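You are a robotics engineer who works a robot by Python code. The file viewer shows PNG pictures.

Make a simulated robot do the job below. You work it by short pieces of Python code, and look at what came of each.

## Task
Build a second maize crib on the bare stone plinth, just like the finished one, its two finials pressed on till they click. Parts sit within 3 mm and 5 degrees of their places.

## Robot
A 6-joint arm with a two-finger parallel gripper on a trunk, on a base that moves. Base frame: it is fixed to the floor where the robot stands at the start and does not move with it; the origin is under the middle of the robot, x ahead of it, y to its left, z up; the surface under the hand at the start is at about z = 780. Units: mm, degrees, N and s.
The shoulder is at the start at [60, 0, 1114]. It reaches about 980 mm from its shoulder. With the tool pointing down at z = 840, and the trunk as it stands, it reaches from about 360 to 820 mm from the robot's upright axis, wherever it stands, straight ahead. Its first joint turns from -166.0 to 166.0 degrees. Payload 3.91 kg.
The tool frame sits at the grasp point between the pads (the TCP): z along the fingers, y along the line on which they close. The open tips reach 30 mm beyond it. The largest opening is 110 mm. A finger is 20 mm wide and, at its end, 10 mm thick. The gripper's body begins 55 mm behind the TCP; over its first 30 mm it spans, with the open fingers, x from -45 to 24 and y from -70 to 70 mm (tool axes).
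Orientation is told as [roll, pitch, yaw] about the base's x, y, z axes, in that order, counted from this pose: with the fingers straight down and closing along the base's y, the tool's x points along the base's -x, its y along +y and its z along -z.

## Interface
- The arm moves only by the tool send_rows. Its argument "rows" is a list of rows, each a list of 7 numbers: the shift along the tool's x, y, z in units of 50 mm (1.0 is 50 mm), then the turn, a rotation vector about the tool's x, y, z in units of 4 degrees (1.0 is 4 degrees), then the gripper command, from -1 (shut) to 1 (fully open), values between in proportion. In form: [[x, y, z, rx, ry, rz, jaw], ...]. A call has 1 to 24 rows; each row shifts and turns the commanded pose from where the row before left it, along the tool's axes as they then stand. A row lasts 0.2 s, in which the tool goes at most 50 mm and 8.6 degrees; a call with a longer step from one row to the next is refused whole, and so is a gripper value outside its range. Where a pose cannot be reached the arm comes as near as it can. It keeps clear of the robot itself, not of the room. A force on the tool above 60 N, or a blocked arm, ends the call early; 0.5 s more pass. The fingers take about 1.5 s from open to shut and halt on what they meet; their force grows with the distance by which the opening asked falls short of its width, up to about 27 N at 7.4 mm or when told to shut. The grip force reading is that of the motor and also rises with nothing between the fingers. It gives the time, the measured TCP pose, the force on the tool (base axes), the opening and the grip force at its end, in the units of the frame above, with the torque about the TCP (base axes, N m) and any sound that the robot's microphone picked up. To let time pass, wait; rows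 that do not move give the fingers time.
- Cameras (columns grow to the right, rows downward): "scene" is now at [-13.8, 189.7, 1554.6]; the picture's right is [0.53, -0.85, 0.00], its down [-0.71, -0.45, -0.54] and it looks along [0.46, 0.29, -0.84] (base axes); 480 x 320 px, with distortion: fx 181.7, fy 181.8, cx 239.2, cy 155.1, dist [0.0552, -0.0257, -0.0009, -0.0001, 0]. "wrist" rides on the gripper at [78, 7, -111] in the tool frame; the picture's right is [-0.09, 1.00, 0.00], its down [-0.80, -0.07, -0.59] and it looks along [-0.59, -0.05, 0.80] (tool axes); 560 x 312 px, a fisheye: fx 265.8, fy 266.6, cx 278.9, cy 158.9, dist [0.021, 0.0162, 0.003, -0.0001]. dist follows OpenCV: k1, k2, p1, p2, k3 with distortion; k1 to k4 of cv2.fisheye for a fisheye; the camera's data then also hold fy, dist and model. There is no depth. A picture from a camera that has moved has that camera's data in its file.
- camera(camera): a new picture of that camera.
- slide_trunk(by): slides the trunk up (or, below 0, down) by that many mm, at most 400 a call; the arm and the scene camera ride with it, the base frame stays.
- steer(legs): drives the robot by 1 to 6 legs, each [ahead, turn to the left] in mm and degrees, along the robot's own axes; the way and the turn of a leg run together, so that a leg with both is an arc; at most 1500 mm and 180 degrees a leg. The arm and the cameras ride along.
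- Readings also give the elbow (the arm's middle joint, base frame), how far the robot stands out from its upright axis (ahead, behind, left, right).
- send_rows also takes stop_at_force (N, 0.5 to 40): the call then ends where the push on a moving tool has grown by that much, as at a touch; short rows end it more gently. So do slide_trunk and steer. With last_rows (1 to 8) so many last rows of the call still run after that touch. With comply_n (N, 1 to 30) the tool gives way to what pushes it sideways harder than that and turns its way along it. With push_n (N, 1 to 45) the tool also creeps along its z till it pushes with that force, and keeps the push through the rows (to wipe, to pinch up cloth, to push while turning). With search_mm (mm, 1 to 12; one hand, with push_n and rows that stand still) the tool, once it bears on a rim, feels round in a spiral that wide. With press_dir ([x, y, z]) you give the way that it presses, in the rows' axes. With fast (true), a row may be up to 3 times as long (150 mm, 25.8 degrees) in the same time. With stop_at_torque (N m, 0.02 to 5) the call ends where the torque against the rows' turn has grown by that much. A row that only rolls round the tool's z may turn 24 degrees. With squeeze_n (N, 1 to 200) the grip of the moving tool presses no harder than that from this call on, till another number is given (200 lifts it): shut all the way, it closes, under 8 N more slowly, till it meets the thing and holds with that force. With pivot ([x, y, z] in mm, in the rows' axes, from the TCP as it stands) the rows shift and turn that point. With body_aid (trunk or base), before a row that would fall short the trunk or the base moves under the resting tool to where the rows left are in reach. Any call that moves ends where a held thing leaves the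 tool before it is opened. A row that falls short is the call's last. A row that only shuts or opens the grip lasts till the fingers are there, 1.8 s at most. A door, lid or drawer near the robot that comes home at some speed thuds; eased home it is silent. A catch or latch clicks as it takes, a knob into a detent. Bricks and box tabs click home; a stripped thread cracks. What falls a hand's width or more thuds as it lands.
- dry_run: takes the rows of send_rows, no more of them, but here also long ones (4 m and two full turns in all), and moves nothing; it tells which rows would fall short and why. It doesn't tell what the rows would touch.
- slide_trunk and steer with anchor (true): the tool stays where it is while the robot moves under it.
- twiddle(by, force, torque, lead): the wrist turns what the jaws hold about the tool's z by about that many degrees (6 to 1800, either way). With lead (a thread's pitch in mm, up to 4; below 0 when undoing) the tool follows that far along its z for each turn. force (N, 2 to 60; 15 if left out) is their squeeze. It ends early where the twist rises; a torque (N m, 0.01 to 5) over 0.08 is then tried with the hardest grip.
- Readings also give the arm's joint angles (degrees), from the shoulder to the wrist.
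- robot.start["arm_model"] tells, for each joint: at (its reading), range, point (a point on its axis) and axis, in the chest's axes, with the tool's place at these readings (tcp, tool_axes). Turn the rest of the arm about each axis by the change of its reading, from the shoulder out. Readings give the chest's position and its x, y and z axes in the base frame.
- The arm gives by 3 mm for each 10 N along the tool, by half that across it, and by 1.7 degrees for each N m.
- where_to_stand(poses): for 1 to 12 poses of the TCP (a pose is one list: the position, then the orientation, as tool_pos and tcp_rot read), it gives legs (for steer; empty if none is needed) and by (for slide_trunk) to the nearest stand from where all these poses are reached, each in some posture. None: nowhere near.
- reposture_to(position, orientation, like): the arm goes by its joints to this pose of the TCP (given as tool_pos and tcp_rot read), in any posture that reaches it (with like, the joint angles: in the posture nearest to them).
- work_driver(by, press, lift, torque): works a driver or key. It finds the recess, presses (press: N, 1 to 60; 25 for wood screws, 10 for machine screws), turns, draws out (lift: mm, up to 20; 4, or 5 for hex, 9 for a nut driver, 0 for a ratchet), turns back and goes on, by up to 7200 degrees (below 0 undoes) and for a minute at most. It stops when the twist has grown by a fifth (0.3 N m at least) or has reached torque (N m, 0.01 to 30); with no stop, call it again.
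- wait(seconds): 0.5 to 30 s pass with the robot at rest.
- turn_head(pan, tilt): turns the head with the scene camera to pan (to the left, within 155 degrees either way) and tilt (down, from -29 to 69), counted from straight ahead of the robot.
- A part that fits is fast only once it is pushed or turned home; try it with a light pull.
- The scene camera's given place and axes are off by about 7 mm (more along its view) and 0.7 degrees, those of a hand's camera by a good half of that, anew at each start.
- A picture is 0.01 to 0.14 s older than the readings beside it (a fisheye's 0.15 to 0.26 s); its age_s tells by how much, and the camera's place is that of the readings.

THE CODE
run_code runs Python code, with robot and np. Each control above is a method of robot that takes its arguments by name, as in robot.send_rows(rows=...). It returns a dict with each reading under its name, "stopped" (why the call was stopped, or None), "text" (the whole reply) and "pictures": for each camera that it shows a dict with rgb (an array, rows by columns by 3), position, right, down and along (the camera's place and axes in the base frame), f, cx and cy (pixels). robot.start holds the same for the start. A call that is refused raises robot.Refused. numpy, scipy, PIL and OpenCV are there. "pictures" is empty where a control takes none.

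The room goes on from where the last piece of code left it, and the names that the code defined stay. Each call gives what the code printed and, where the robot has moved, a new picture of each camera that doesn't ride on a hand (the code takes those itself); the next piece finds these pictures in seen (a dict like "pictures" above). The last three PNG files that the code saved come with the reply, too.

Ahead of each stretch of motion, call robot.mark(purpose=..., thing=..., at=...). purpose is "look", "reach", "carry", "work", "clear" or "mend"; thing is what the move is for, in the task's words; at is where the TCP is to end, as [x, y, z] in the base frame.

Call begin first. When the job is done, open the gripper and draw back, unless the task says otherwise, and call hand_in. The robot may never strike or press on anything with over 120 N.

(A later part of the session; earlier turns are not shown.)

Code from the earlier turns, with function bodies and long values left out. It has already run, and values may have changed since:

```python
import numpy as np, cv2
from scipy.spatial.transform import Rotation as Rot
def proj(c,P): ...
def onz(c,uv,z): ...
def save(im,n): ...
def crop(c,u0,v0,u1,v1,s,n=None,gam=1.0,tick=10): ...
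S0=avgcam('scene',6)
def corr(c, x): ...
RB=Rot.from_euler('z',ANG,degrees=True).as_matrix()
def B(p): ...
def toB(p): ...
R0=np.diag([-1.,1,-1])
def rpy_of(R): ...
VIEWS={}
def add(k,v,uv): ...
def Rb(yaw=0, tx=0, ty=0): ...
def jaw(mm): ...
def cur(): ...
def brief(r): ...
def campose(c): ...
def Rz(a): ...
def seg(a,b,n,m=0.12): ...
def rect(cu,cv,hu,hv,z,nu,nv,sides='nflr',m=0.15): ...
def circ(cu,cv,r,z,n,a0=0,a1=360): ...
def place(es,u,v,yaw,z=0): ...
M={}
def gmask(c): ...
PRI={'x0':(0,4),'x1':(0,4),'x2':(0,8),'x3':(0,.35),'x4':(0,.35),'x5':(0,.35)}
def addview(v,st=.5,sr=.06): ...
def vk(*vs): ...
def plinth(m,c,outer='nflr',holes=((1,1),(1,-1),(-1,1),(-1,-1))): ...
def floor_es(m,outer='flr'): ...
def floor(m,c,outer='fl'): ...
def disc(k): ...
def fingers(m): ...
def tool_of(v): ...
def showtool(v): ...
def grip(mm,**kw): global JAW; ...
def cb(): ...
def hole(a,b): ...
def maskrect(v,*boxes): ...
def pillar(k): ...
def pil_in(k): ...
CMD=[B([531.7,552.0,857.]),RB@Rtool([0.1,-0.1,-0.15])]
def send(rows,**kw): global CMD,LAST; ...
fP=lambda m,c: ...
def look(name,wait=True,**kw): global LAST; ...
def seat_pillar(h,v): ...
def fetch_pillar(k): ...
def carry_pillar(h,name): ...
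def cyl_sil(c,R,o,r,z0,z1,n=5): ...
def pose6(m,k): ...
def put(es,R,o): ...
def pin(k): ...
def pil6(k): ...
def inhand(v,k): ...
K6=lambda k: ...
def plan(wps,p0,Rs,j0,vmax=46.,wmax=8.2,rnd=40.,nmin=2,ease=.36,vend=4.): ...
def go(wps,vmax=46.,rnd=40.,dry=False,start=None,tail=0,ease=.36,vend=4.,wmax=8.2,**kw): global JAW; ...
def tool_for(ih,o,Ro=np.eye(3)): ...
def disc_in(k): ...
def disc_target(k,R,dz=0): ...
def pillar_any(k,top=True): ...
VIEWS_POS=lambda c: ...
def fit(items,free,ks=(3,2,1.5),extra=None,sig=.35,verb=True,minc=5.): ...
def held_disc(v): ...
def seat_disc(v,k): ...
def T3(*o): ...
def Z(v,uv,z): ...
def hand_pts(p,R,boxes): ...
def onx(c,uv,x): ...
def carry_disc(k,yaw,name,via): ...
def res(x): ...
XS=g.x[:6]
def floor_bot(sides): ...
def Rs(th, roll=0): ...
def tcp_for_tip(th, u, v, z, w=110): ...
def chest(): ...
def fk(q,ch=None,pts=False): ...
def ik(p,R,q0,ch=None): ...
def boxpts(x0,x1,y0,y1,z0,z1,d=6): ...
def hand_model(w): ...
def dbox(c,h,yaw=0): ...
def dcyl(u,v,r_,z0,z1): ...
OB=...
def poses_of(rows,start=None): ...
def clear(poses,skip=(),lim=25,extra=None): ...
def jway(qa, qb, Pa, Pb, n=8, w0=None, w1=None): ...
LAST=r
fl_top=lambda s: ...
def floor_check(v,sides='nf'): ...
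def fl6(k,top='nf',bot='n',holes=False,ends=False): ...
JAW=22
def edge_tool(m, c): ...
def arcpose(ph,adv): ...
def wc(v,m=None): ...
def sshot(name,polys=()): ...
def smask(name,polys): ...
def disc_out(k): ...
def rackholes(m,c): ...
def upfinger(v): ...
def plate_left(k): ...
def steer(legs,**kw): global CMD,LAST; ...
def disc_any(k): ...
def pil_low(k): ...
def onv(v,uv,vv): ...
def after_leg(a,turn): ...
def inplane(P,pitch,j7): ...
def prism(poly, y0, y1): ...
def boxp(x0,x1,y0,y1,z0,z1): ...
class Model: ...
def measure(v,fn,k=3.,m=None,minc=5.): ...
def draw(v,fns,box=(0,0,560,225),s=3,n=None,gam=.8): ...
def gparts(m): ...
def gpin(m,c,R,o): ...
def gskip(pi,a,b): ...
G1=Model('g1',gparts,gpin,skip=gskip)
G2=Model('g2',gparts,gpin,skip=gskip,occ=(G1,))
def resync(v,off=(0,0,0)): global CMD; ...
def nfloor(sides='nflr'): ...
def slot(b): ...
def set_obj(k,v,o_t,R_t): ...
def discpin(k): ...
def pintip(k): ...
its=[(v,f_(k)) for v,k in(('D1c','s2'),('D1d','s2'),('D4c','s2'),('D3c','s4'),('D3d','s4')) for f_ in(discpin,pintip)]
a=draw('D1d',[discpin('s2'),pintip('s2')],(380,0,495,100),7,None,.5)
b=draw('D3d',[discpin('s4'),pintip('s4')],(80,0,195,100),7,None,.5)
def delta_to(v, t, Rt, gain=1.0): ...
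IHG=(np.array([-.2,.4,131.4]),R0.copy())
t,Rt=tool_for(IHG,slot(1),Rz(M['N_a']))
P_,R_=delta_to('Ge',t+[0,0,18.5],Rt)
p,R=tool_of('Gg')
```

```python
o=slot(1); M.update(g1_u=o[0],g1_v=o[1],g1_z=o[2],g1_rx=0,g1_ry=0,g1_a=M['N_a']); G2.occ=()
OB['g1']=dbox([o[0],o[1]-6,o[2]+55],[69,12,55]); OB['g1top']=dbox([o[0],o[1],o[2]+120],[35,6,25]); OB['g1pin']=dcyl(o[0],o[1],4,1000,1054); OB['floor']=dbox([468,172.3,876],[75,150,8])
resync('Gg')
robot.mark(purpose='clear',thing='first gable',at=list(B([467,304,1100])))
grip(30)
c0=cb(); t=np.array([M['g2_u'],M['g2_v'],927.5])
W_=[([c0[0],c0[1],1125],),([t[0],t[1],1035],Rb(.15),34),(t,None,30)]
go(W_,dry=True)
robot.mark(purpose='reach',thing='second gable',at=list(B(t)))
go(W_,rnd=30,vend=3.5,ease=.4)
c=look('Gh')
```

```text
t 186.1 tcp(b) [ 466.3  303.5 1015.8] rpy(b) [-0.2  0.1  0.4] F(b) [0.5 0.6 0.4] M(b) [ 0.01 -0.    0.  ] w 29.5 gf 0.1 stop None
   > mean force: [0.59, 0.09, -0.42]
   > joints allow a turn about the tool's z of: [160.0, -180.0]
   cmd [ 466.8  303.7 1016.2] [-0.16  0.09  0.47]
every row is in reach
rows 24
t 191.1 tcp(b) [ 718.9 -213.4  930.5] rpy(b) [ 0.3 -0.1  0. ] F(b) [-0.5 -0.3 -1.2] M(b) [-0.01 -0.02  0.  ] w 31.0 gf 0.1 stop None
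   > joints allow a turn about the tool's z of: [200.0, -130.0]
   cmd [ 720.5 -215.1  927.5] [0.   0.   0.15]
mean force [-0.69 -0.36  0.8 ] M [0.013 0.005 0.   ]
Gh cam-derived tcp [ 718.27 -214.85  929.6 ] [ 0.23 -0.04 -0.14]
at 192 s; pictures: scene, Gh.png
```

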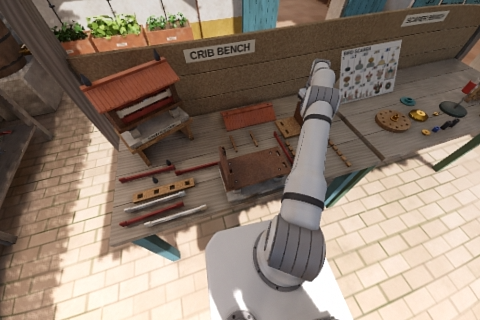

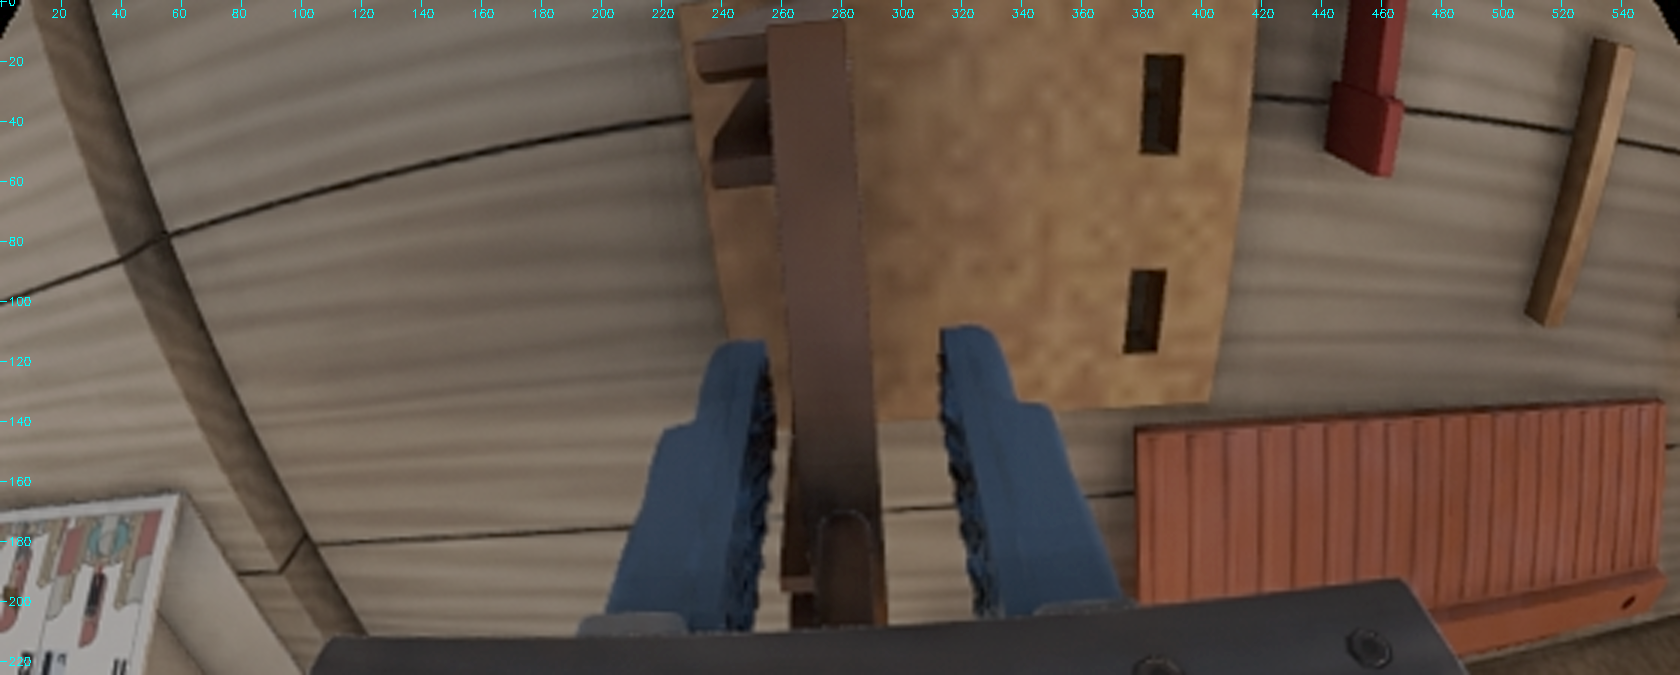

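```python
for i in range(3): PRI['Gh.%d'%i]=(0,2)
M['Gh.0']=1.5
fit([('Gh',G2)],vk('Gh'),ks=(7,4,2,1.5),minc=3); showtool('Gh')
draw('Gh',[G2],(210,0,320,210),5,'c1.png',.6)
```

```text
{'Gh': (73, 0.22)}
Gh tool [ 716.94 -213.01  928.61] [ 0.26 -0.04 -0.13]
at 192 s; pictures: c1.png
```

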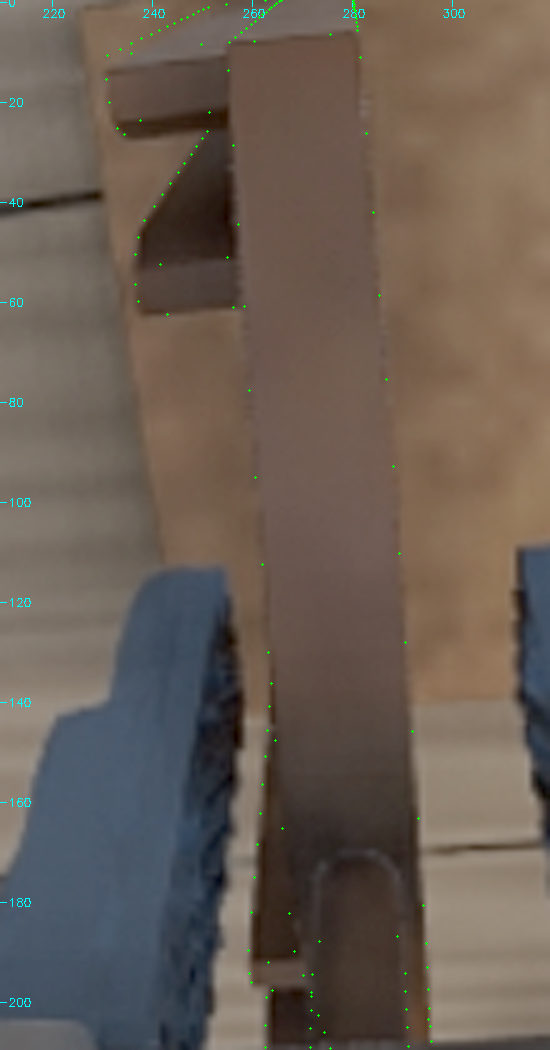

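```python
go([(cb()+[2.8,-2.2,0],None,20)],vmax=2,vend=2)
grip(0)
c=look('Gi',wait=False,show=False)
def gable_in(v,k,G):
    keep=VIEWS[v].get('mask'); VIEWS[v]['mask']=gmask(VIEWS[v])
    set_obj(k,v,IHG[0],R0); fit([(v,G)],[k+'_u',k+'_v'],ks=(5,3,1.5),minc=3); o=inhand(v,k)[0]
    if keep is not None: VIEWS[v]['mask']=keep
    print('gable in tool',o.round(2)); return o
o=gable_in('Gi','g2',G2); IH2=(o*[1,0,0]+[0,.4,131.4],R0)
t,Rt=tool_for(IH2,slot(-1),Rz(M['N_a']+180)); print(t,rpy_of(RB.T@Rt))
c0=cb()
W_=[(c0+[0,0,50],),([660,-150,1045],Rb(-45)),([560,-45,1070],Rb(-125)),([t[0],t[1],1075],Rt),(t+[0,0,20],)]
go(W_,dry=True)
if 10<LAST['gripper_width']<13:
    robot.mark(purpose='carry',thing='second gable',at=list(B(t)))
    go(W_[:3],rnd=28,vmax=44,ease=1)
    go(W_[3:],rnd=22,vmax=44)
    c=look('Gj')
```

```text
rows 2
t 192.5 tcp(b) [ 722.  -217.9  928.4] rpy(b) [ 0.3 -0.1  0. ] F(b) [-0.   0.2  0.7] M(b) [-0.04 -0.04 -0.03] w 20.0 gf 0.0 stop None
   > joints allow a turn about the tool's z of: [200.0, -130.0]
   cmd [ 723.3 -217.3  927.5] [-0.    0.    0.15]
t 193.1 tcp(b) [ 722.2 -218.   928.2] rpy(b) [ 0.3 -0.1  0. ] F(b) [ 0.3 -0.3 -0.6] M(b) [-0.01  0.05  0.02] w 11.8 gf 27.0 stop None
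   > mean force: [0.02, 0.31, 0.19]
   > joints allow a turn about the tool's z of: [200.0, -130.0]
   cmd [ 723.3 -217.3  927.5] [-0.    0.    0.15]
Gi cam-derived tcp [ 721.56 -217.68  929.06] [ 0.26 -0.14 -0.04]
g2_u=722.31(0.07) g2_v=-216.85(0.04)
{'Gi': (45, 0.21)}
gable in tool [ -0.42   0.23 131.39]
[ 469.81714234   41.13806104 1015.55577596] [   0.            0.         -179.42490765]
every row is in reach
rows 18
t 197.1 tcp(b) [ 557.3  -46.6 1070.3] rpy(b) [   0.2    0.3 -125.2] F(b) [ 0.8  0.5 -1.5] M(b) [ 0.   -0.02  0.02] w 11.8 gf 26.6 stop None
   > joints allow a turn about the tool's z of: [70.0, -260.0]
   cmd [ 560.  -45. 1070.] [   0.    0. -125.]
rows 14
t 200.1 tcp(b) [ 469.1   41.4 1035.5] rpy(b) [   0.     0.2 -179.5] F(b) [-0.2 -0.1 -1.7] M(b) [ 0.    0.01 -0.02] w 11.8 gf 27.4 stop None
   > joints allow a turn about the tool's z of: [20.0, -320.0]
   cmd [ 469.8   41.1 1035.6] [   0.      0.   -179.42]
mean force [-0.26 -0.11 -1.5 ] M [ 0.005 -0.013 -0.03 ]
Gj cam-derived tcp [ 467.75   44.28 1036.41] [  -0.      0.28 -179.53]
at 201 s; pictures: scene, Gj.png
```

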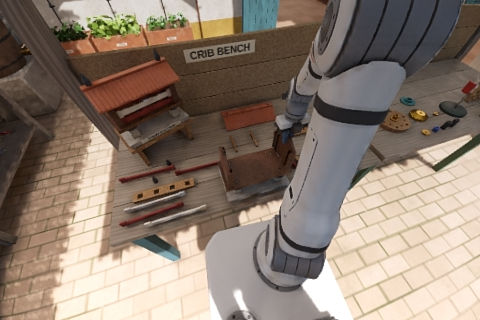

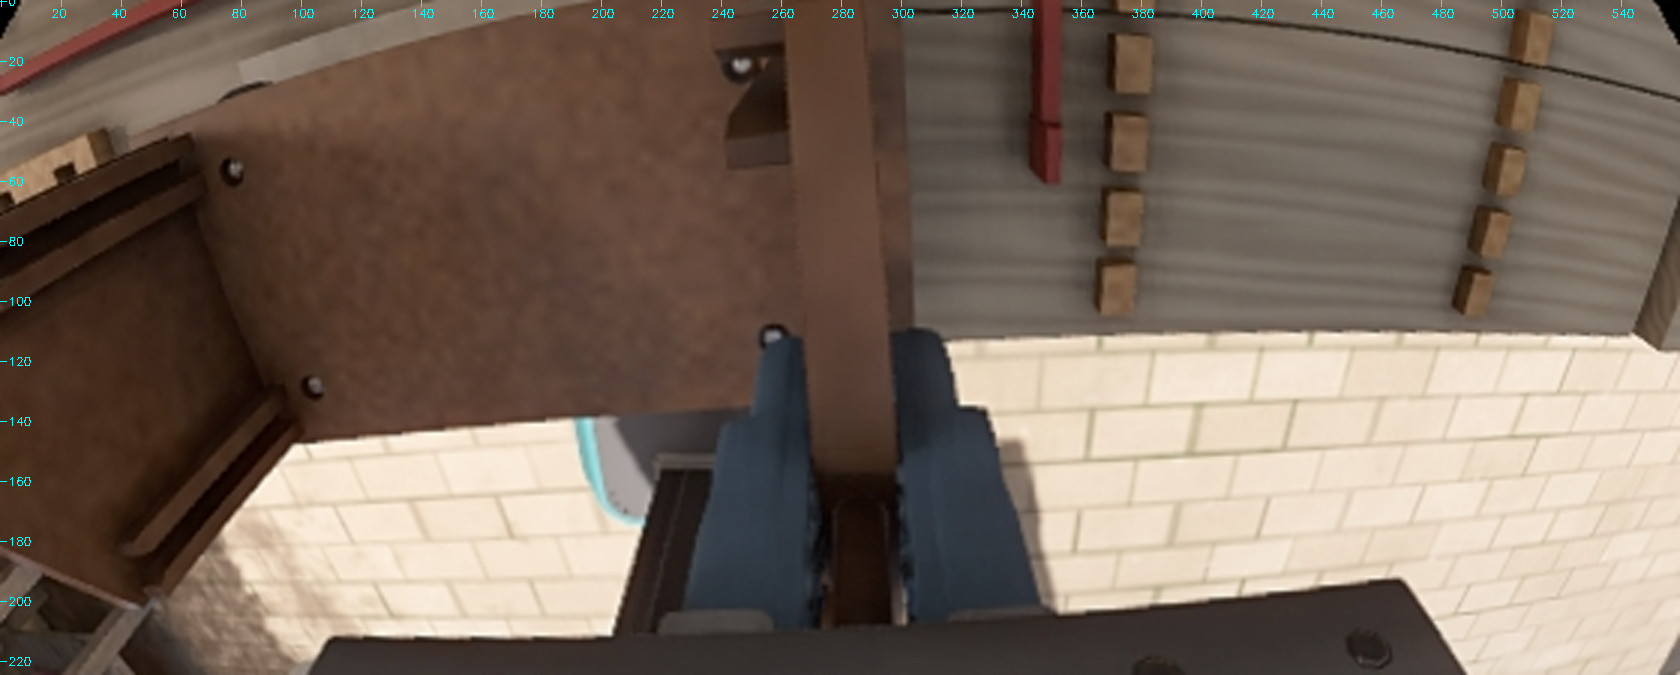

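```python
maskrect('Gj',(232,0,298,210))
def nfloor2(sides='nflr'):
    def fn(m,c):
        es=rect(0,0,m['fl_hu'],m['fl_hv'],0,14,30,sides)
        for a in(1,-1):
            for b in (1,-1): es+=circ(a*m['hs_u'],b*m['hs_v'],m['fh'],0,10)
        return place(es,m['N_u'],m['N_v'],m['N_a'],m['N_z'])
    return fn
for i in range(3): PRI['Gj.%d'%i]=(0,2)
fit([('Gj',nfloor2('nfr')),('Gj',G1)],vk('Gj'),ks=(5,3,1.5),minc=3); showtool('Gj')
p,R=tool_of('Gj'); print('tenon error',(slot(-1)-toB(p+R@(IH2[0]+[0,0,14]))).round(2))
draw('Gj',[nfloor2('nfr'),G1],(0,0,320,215),5,'c1.png',.6)
```

```text
{'Gj': (229, 0.2)}
Gj tool [ 469.59   43.29 1036.12] [ 5.0000e-02  2.0000e-01 -1.7942e+02]
tenon error [-0.29 -2.03 -6.55]
at 201 s; pictures: c1.png
```

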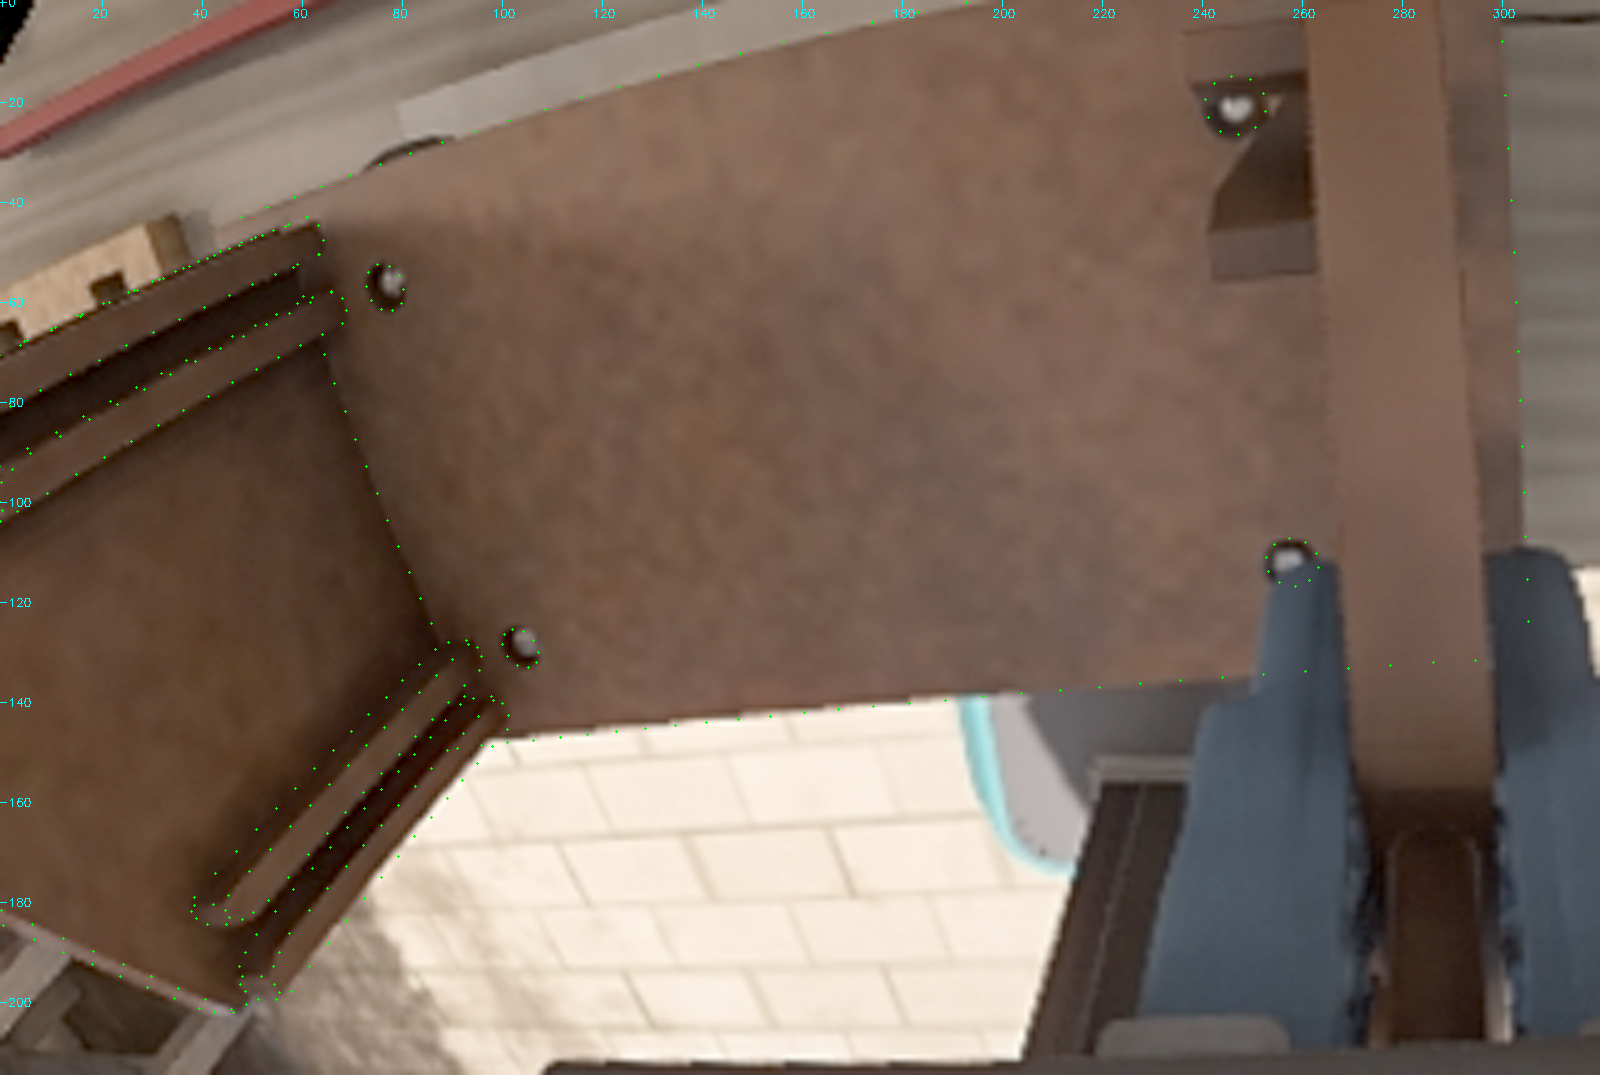

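```python
c0=cb()
go([(c0+[-.2,-1.8,-3],),(c0+[-.2,-1.8,-24],)],vmax=3.2,vend=3.2,rnd=1,stop_at_force=8)
c=look('Gk'); maskrect('Gk',(232,0,298,210))
for i in range(3): PRI['Gk.%d'%i]=(0,2)
fit([('Gk',nfloor2('nfr')),('Gk',G1)],vk('Gk'),ks=(5,3,1.5),minc=3); showtool('Gk')
p,R=tool_of('Gk'); print('base error',(slot(-1)-toB(p+R@IH2[0])).round(2))
```

```text
rows 8
t 203.0 tcp(b) [ 469.    39.4 1015.6] rpy(b) [ 0.000e+00  1.000e-01 -1.795e+02] F(b) [-0.2  0.6 -1.7] M(b) [-0.01  0.07 -0.03] w 11.8 gf 27.1 stop stopped in row 8: the force on the tool changed by as much as was asked; the commanded pose now lies on the row's line, as far along as the tool got
   > joints allow a turn about the tool's z of: [20.0, -320.0]
   > stopped in row 8: the force on the tool changed by as much as was asked; the commanded pose now lies on the row's line, as far along as the tool got
   cmd [ 469.6   39.3 1015.6] [   0.      0.   -179.42]
mean force [ 0.1  0.5 -2.1] M [0.059 0.062 0.01 ]
Gk cam-derived tcp [ 467.48   43.09 1015.36] [-4.0000e-02  1.8000e-01 -1.7947e+02]
{'Gk': (205, 0.19)}
Gk tool [ 469.93   41.82 1016.48] [ 5.0000e-02  4.0000e-02 -1.7951e+02]
base error [-0.21 -0.57 -0.92]
at 203 s; pictures: scene, Gk.png
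```

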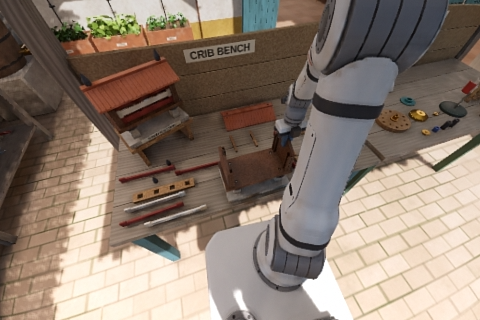

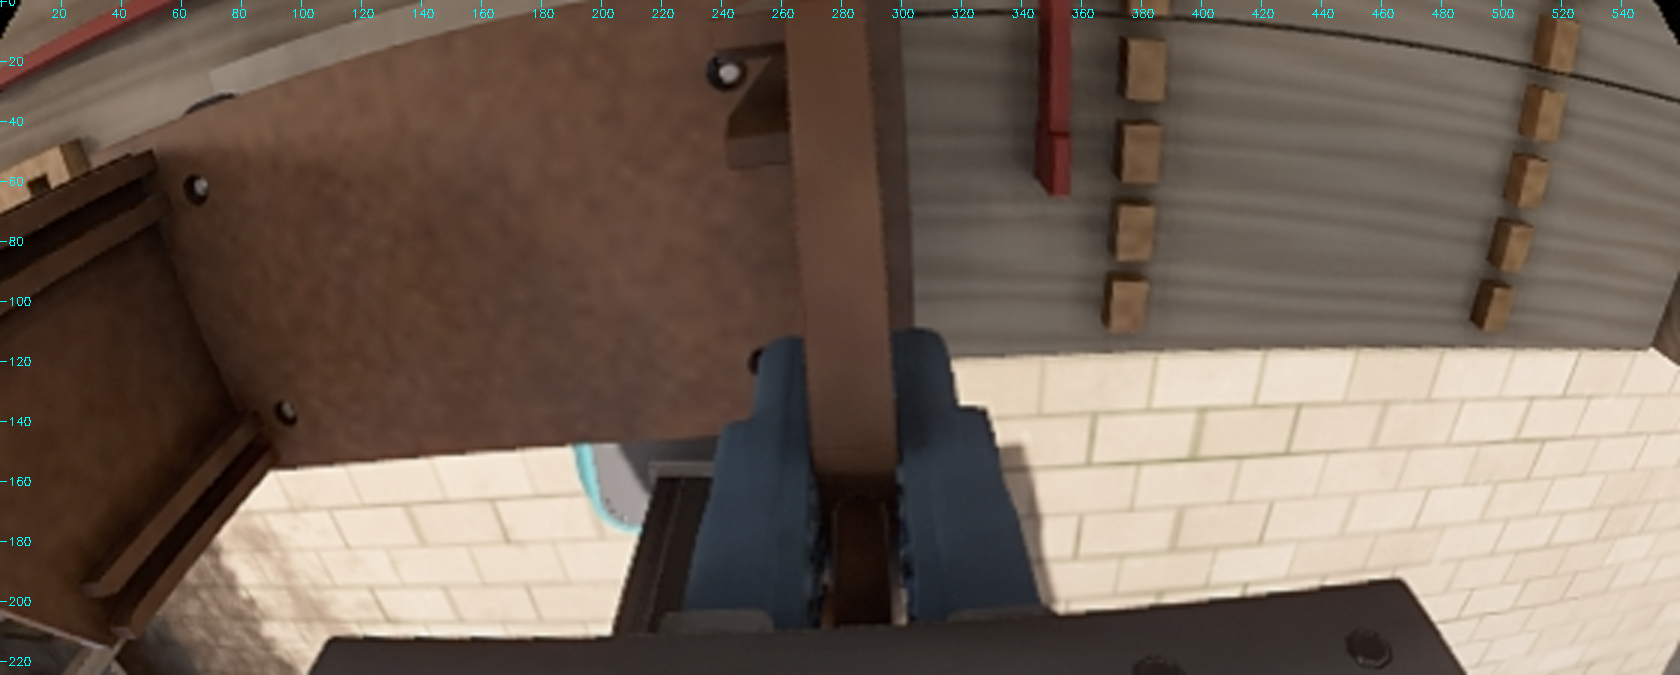

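```python
Cc=np.array([763.5,541,1036.]); ax_=np.array([-.414,.910,0]); nb=np.array([.910,.414,0])
tiles=[]
for v in VIEWS:
    if v[0]=='S' or v+'.0' not in M: continue
    c=wc(v); pts=np.array([Cc+ax_*s+nb*19+[0,0,z] for s in np.linspace(-110,110,12) for z in(32,64)])
    uv=proj(c,pts@RB.T); ok=(uv[:,0]>2)&(uv[:,0]<558)&(uv[:,1]>2)&(uv[:,1]<310)
    body=np.zeros((312,560),np.uint8); cv2.fillPoly(body,[np.array([[63,311],[84,258],[108,211],[280,208],[470,192],[500,240],[532,311]])],1)
    iu=np.clip(uv.astype(int),0,[559,311]); ok&=body[iu[:,1],iu[:,0]]==0
    if ok.any(): print(v,ok.sum(),toB(c['position']).round(),uv[ok].mean(0).round())
a=crop(VIEWS['Gg'],470,170,560,312,7,None,.6); b=crop(VIEWS['Ga'],470,170,560,312,7,None,.6); save(np.hstack([a,b]),'c1.png')
S=sshot('Sk'); crop(S,70,40,200,165,9,'c2.png',.6)
```

```text
Ge 1 [ 393.  306. 1140.] [536. 305.]
at 203 s; pictures: c1.png, c2.png
```

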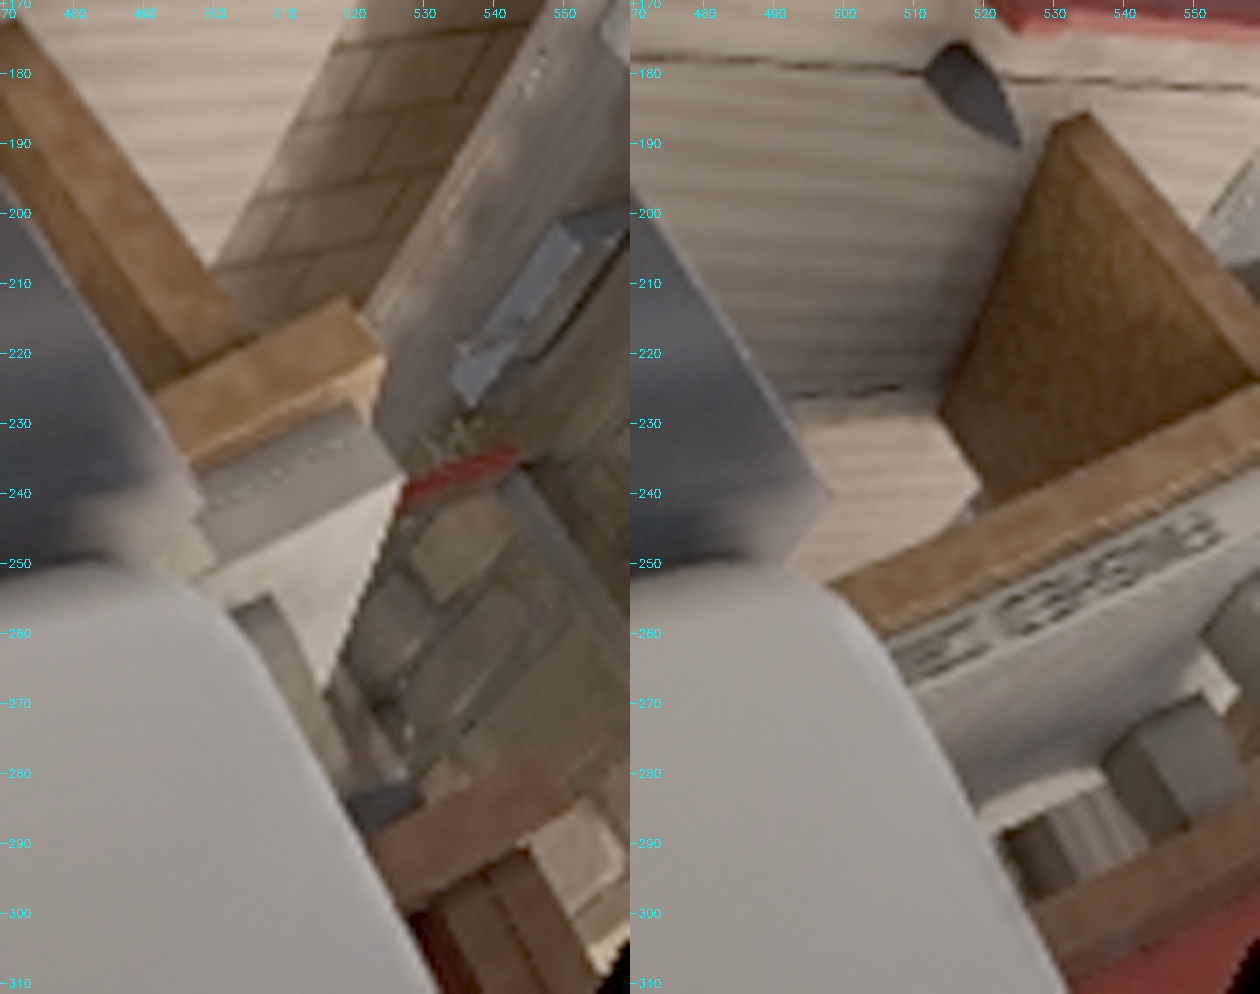

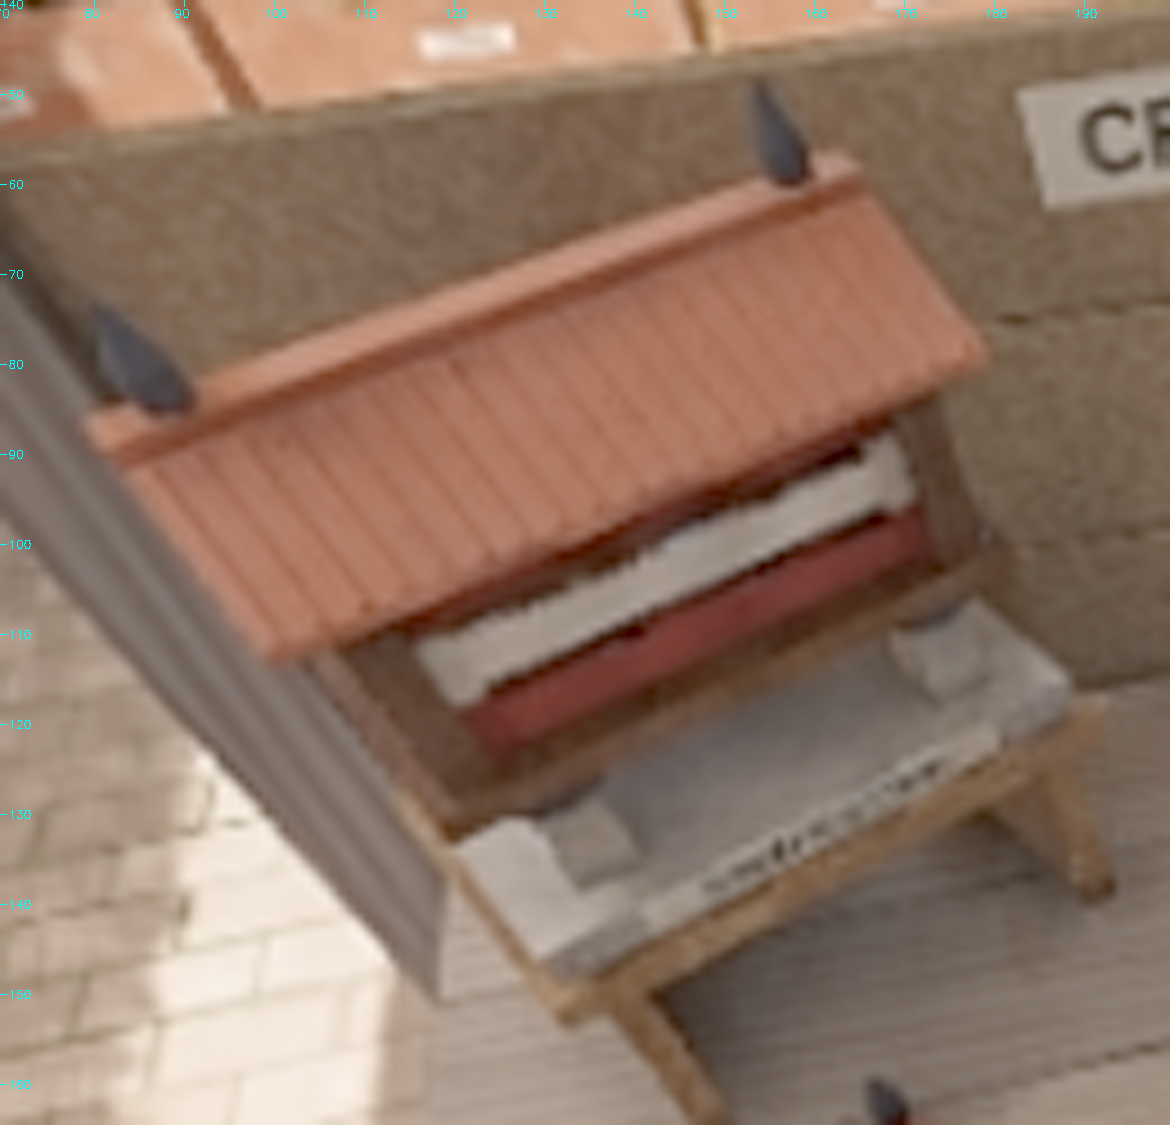

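```python
M.update(sL=125,st=4,sH=31,sE=23,sn=4,snb=4)
def sparts(m):
    L,t,H,E=m['sL'],m['st'],m['sH'],m['sE']
    # local x along the slat, y across, origin at the middle of its foot line
    return [boxp(-L,-L+E,-t,t,0,H),boxp(L-E,L,-t,t,0,H),boxp(-L+E,L-E,-t,t,m['snb'],H-m['sn'])]
def sskip(pi,a,b):
    x=M['sL']-M['sE']
    return abs(abs(a[0])-x)<.01 and abs(abs(b[0])-x)<.01 and abs(a[2]-b[2])>1
print('r1',Z('Gj',(348,60),811),Z('Gd',(367,52),811))
print('w1',Z('P3b',(90,63),811),Z('P3b',(476,24),811))
print('r2',Z('P3c',(300,177),811),Z('P3c',(515,162),811))
print('r3',Z('Ge',(430,149),811),Z('Ge',(531,143),811))
print('r4',Z('Ge',(445,22),811),Z('W1',(510,11.5),811))
print('w2',Z('P4c',(467,52),811),toB(onz(corr(S0,XS),(147.8,165.3),811)).round(1),toB(onz(corr(S0,XS),(200,172.6),811)).round(1))
```

```text
r1 [453.6 -39.6 811. ] [703.  -43.8 811. ]
w1 [480.9 496.9 811. ] [473.6 749.  811. ]
r2 [595.5 279.7 811. ] [598.7 524.6 811. ]
r3 [636.8 528.8 811. ] [635.7 775.7 811. ]
r4 [434.8 511.6 811. ] [419.5 760.3 811. ]
w2 [388.9 420.5 811. ] [387.1 668.3 811. ] [387.4 419.3 811. ]
at 203 s; pictures: none, as the robot has not moved
```

```python
import inspect
print({k:round(float(v),2) for k,v in M.items() if not(k[-2:-1]=='.' and k[-1].isdigit())})
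print(list(VIEWS))
print(list(OB))
print(LAST['text'])
print(cb(),rpy_of(RB.T@CMD[1]),JAW)
```

```text
{'x0': -4.68, 'x1': -1.32, 'x2': 11.26, 'x3': 0.39, 'x4': 0.12, 'x5': -0.57, 'pl_u': 467.45, 'pl_v': 171.54, 'pl_a': 0.19, 'pl_z': 802.78, 'pl_hu': 89.63, 'pl_hv': 149.62, 'hs_u': 47.81, 'hs_v': 99.65, 'ph': 10.28, 'fl_u': 704.6, 'fl_v': 143.14, 'fl_a': 0.13, 'fl_z': 809.07, 'fl_hu': 74.74, 'fl_hv': 149.3, 'fh': 5.61, 'sl_u': 34.86, 'sl_v': 131.57, 'sl_hu': 15.05, 'sl_hv': 6.04, 'd_r': 28.74, 'd_t': 8.14, 'd_z': 788.11, 'd_h': 5.75, 'd1_u': 580.95, 'd1_v': -124.3, 'd2_u': 439.22, 'd2_v': -140.82, 'd3_u': 855.17, 'd3_v': 290.34, 'd4_u': 726.8, 'd4_v': 405.81, 'p_t': 13.04, 'p_b': 16.92, 'p_zt': 849.59, 'p_zb': 795.91, 'p1_u': 529.58, 'p1_v': 482.14, 'p1_a': 0.27, 'p2_u': 529.36, 'p2_v': 552.11, 'p2_a': 0.58, 'p3_u': 529.17, 'p3_v': 622.16, 'p3_a': 0.38, 'p4_u': 528.96, 'p4_v': 692.1, 'p4_a': 0.1, 'f_w': 9.69, 'f_z': 29.52, 'h_u': 530.43, 'h_v': 622.16, 'h_a': 0.25, 'p_zk': 810.36, 'pin_r': 4.99, 'pin_h': 24.05, 'pin_t': 2.36, 'g_u': 513.88, 'g_v': 271.42, 'g_z': 896.95, 'g_rx': 0.0, 'g_ry': 0.0, 'g_a': 0.0, 'e2_u': 490.06, 'e2_v': -220.49, 'q1_u': 515.68, 'q1_v': 72.31, 'q1_a': 0.6, 'q1_dz': 7.3, 'q2_u': 419.53, 'q2_v': 72.11, 'q2_a': 0.11, 'q2_dz': 7.3, 'q3_u': 514.93, 'q3_v': 271.34, 'q3_a': 0.0, 'q3_dz': 7.3, 'q4_u': 419.32, 'q4_v': 271.03, 'q4_a': 0.0, 'q4_dz': 7.3, 's2_u': 419.13, 's2_v': 72.28, 's2_z': 866.21, 'fl_t': 16.0, 'F_u': 462.06, 'F_v': 168.47, 'F_z': 933.55, 'F_rx': 0.0, 'F_ry': 0.0, 'F_a': -0.54, 'E_z': -1.82, 'E_y': -7.64, 'E_b': 0.41, 'E_r': 0.11, 's1_u': 515.68, 's1_v': 72.31, 's1_z': 865.19, 's3_u': 514.93, 's3_v': 271.34, 's3_z': 865.19, 's4_u': 420.2, 's4_v': 271.44, 's4_z': 868.0, 'gw': 69.25, 'ge': 109.35, 'ga': 149.08, 'gt': 5.82, 'gp': 12.03,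 'gh': 104.99, 'g1i': 60.17, 'g2o': 50.96, 'g2i': 43.18, 'gpr': 3.88, 'gph': 169.79, 'gch': 2.57, 'g1_u': 466.76, 'g1_v': 303.86, 'g1_z': 884.16, 'g1_a': 0.58, 'g1_rx': 0.0, 'g1_ry': 0.0, 'g2_u': 722.31, 'g2_v': -216.85, 'g2_z': 797.67, 'g2_a': -0.04, 'g2_rx': 0.26, 'g2_ry': -0.14, 'N_u': 468.08, 'N_v': 172.3, 'N_z': 884.16, 'N_a': 0.58, 'dt2': 7.99, 'prot': 15.07, 's2_du': 0.37, 's2_dv': -0.04, 's4_du': -0.75, 's4_dv': 0.08, 'sL': 125.0, 'st': 4.0, 'sH': 31.0, 'sE': 23.0, 'sn': 4.0, 'snb': 4.0}
['W0', 'W1', 'P1a', 'P1b', 'P1c', 'P1d', 'P2b', 'P2c', 'P2d', 'P2e', 'P3b', 'P3c', 'P4b', 'P4c', 'P4d', 'D2a', 'D2b', 'D2t', 'D2c', 'D2d', 'D2e', 'D2f', 'D1a', 'D1b', 'D1c', 'D1d', 'D4a', 'D4b', 'D4c', 'D4d', 'D3a', 'D3b', 'D3c', 'D3d', 'Fa', 'Fb', 'Fc', 'Fd', 'Fe', 'Ff', 'Fg', 'Sg', 'Fh', 'Sh', 'Fi', 'Fj', 'Sj', 'Ga', 'Gb', 'Gc', 'Gd', 'Ge', 'Gf', 'Gg', 'Gh', 'Gi', 'Gj', 'Gk', 'Sk']
['table', 'plinth', 'q1pil', 'q1disc', 'q1pin', 'q2pil', 'q2disc', 'q2pin', 'q3pil', 'q3disc', 'q3pin', 'q4pil', 'q4disc', 'q4pin', 'stool', 'cribbody', 'cribroof', 'roofloose', 'roofloose2', 'floor', 'g1', 'g2', 'g1top', 'g1pin']
time_s: 203.5
tool_pos: [417.1, 218.1, 1015.6]
tcp_rot: [0.0, 0.1, -156.7]
force: [-0.1, 0.5, -2.1]
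mean force: [-0.65, -0.22, -1.65]
moment: [0.03, 0.08, 0.01]
gripper_width: 11.8
grip_force: 26.6
joint angles: [21.9, 16.1, 0.0, 125.5, 0.1, 38.3, 152.2]
elbow: [157.6, 239.0, 1485.9]
trunk travel left (down, up): [-539.0, 71.0]
robot x, y, heading: [-53.6, 231.6, 17.3]
stands out: [540.0, 260.0, 263.0, 263.0]
chest position: [-46.5, 230.3, 1112.6]
chest axes: [[0.9538, 0.3005, -0.0002], [-0.3005, 0.9538, 0.0], [0.0002, 0.0, 1.0]]
head pan, tilt: [-11.9, 51.9]
[ 469.61714234   39.33806104 1015.6       ] [   0.            0.         -179.42490765] 0
at 203 s; pictures: none, as the robot has not moved
```

```python
c=robot.camera(camera='scene')['pictures']['scene']
crop(c,0,0,480,320,3,'a.png',.8,tick=20)
crop(VIEWS['Gk'],0,0,560,312,3,'b.png',.8,tick=20)
crop(VIEWS['Gj'],0,0,560,312,3,'c.png',.8,tick=20)
```

```text
at 203 s; pictures: a.png, b.png, c.png
```

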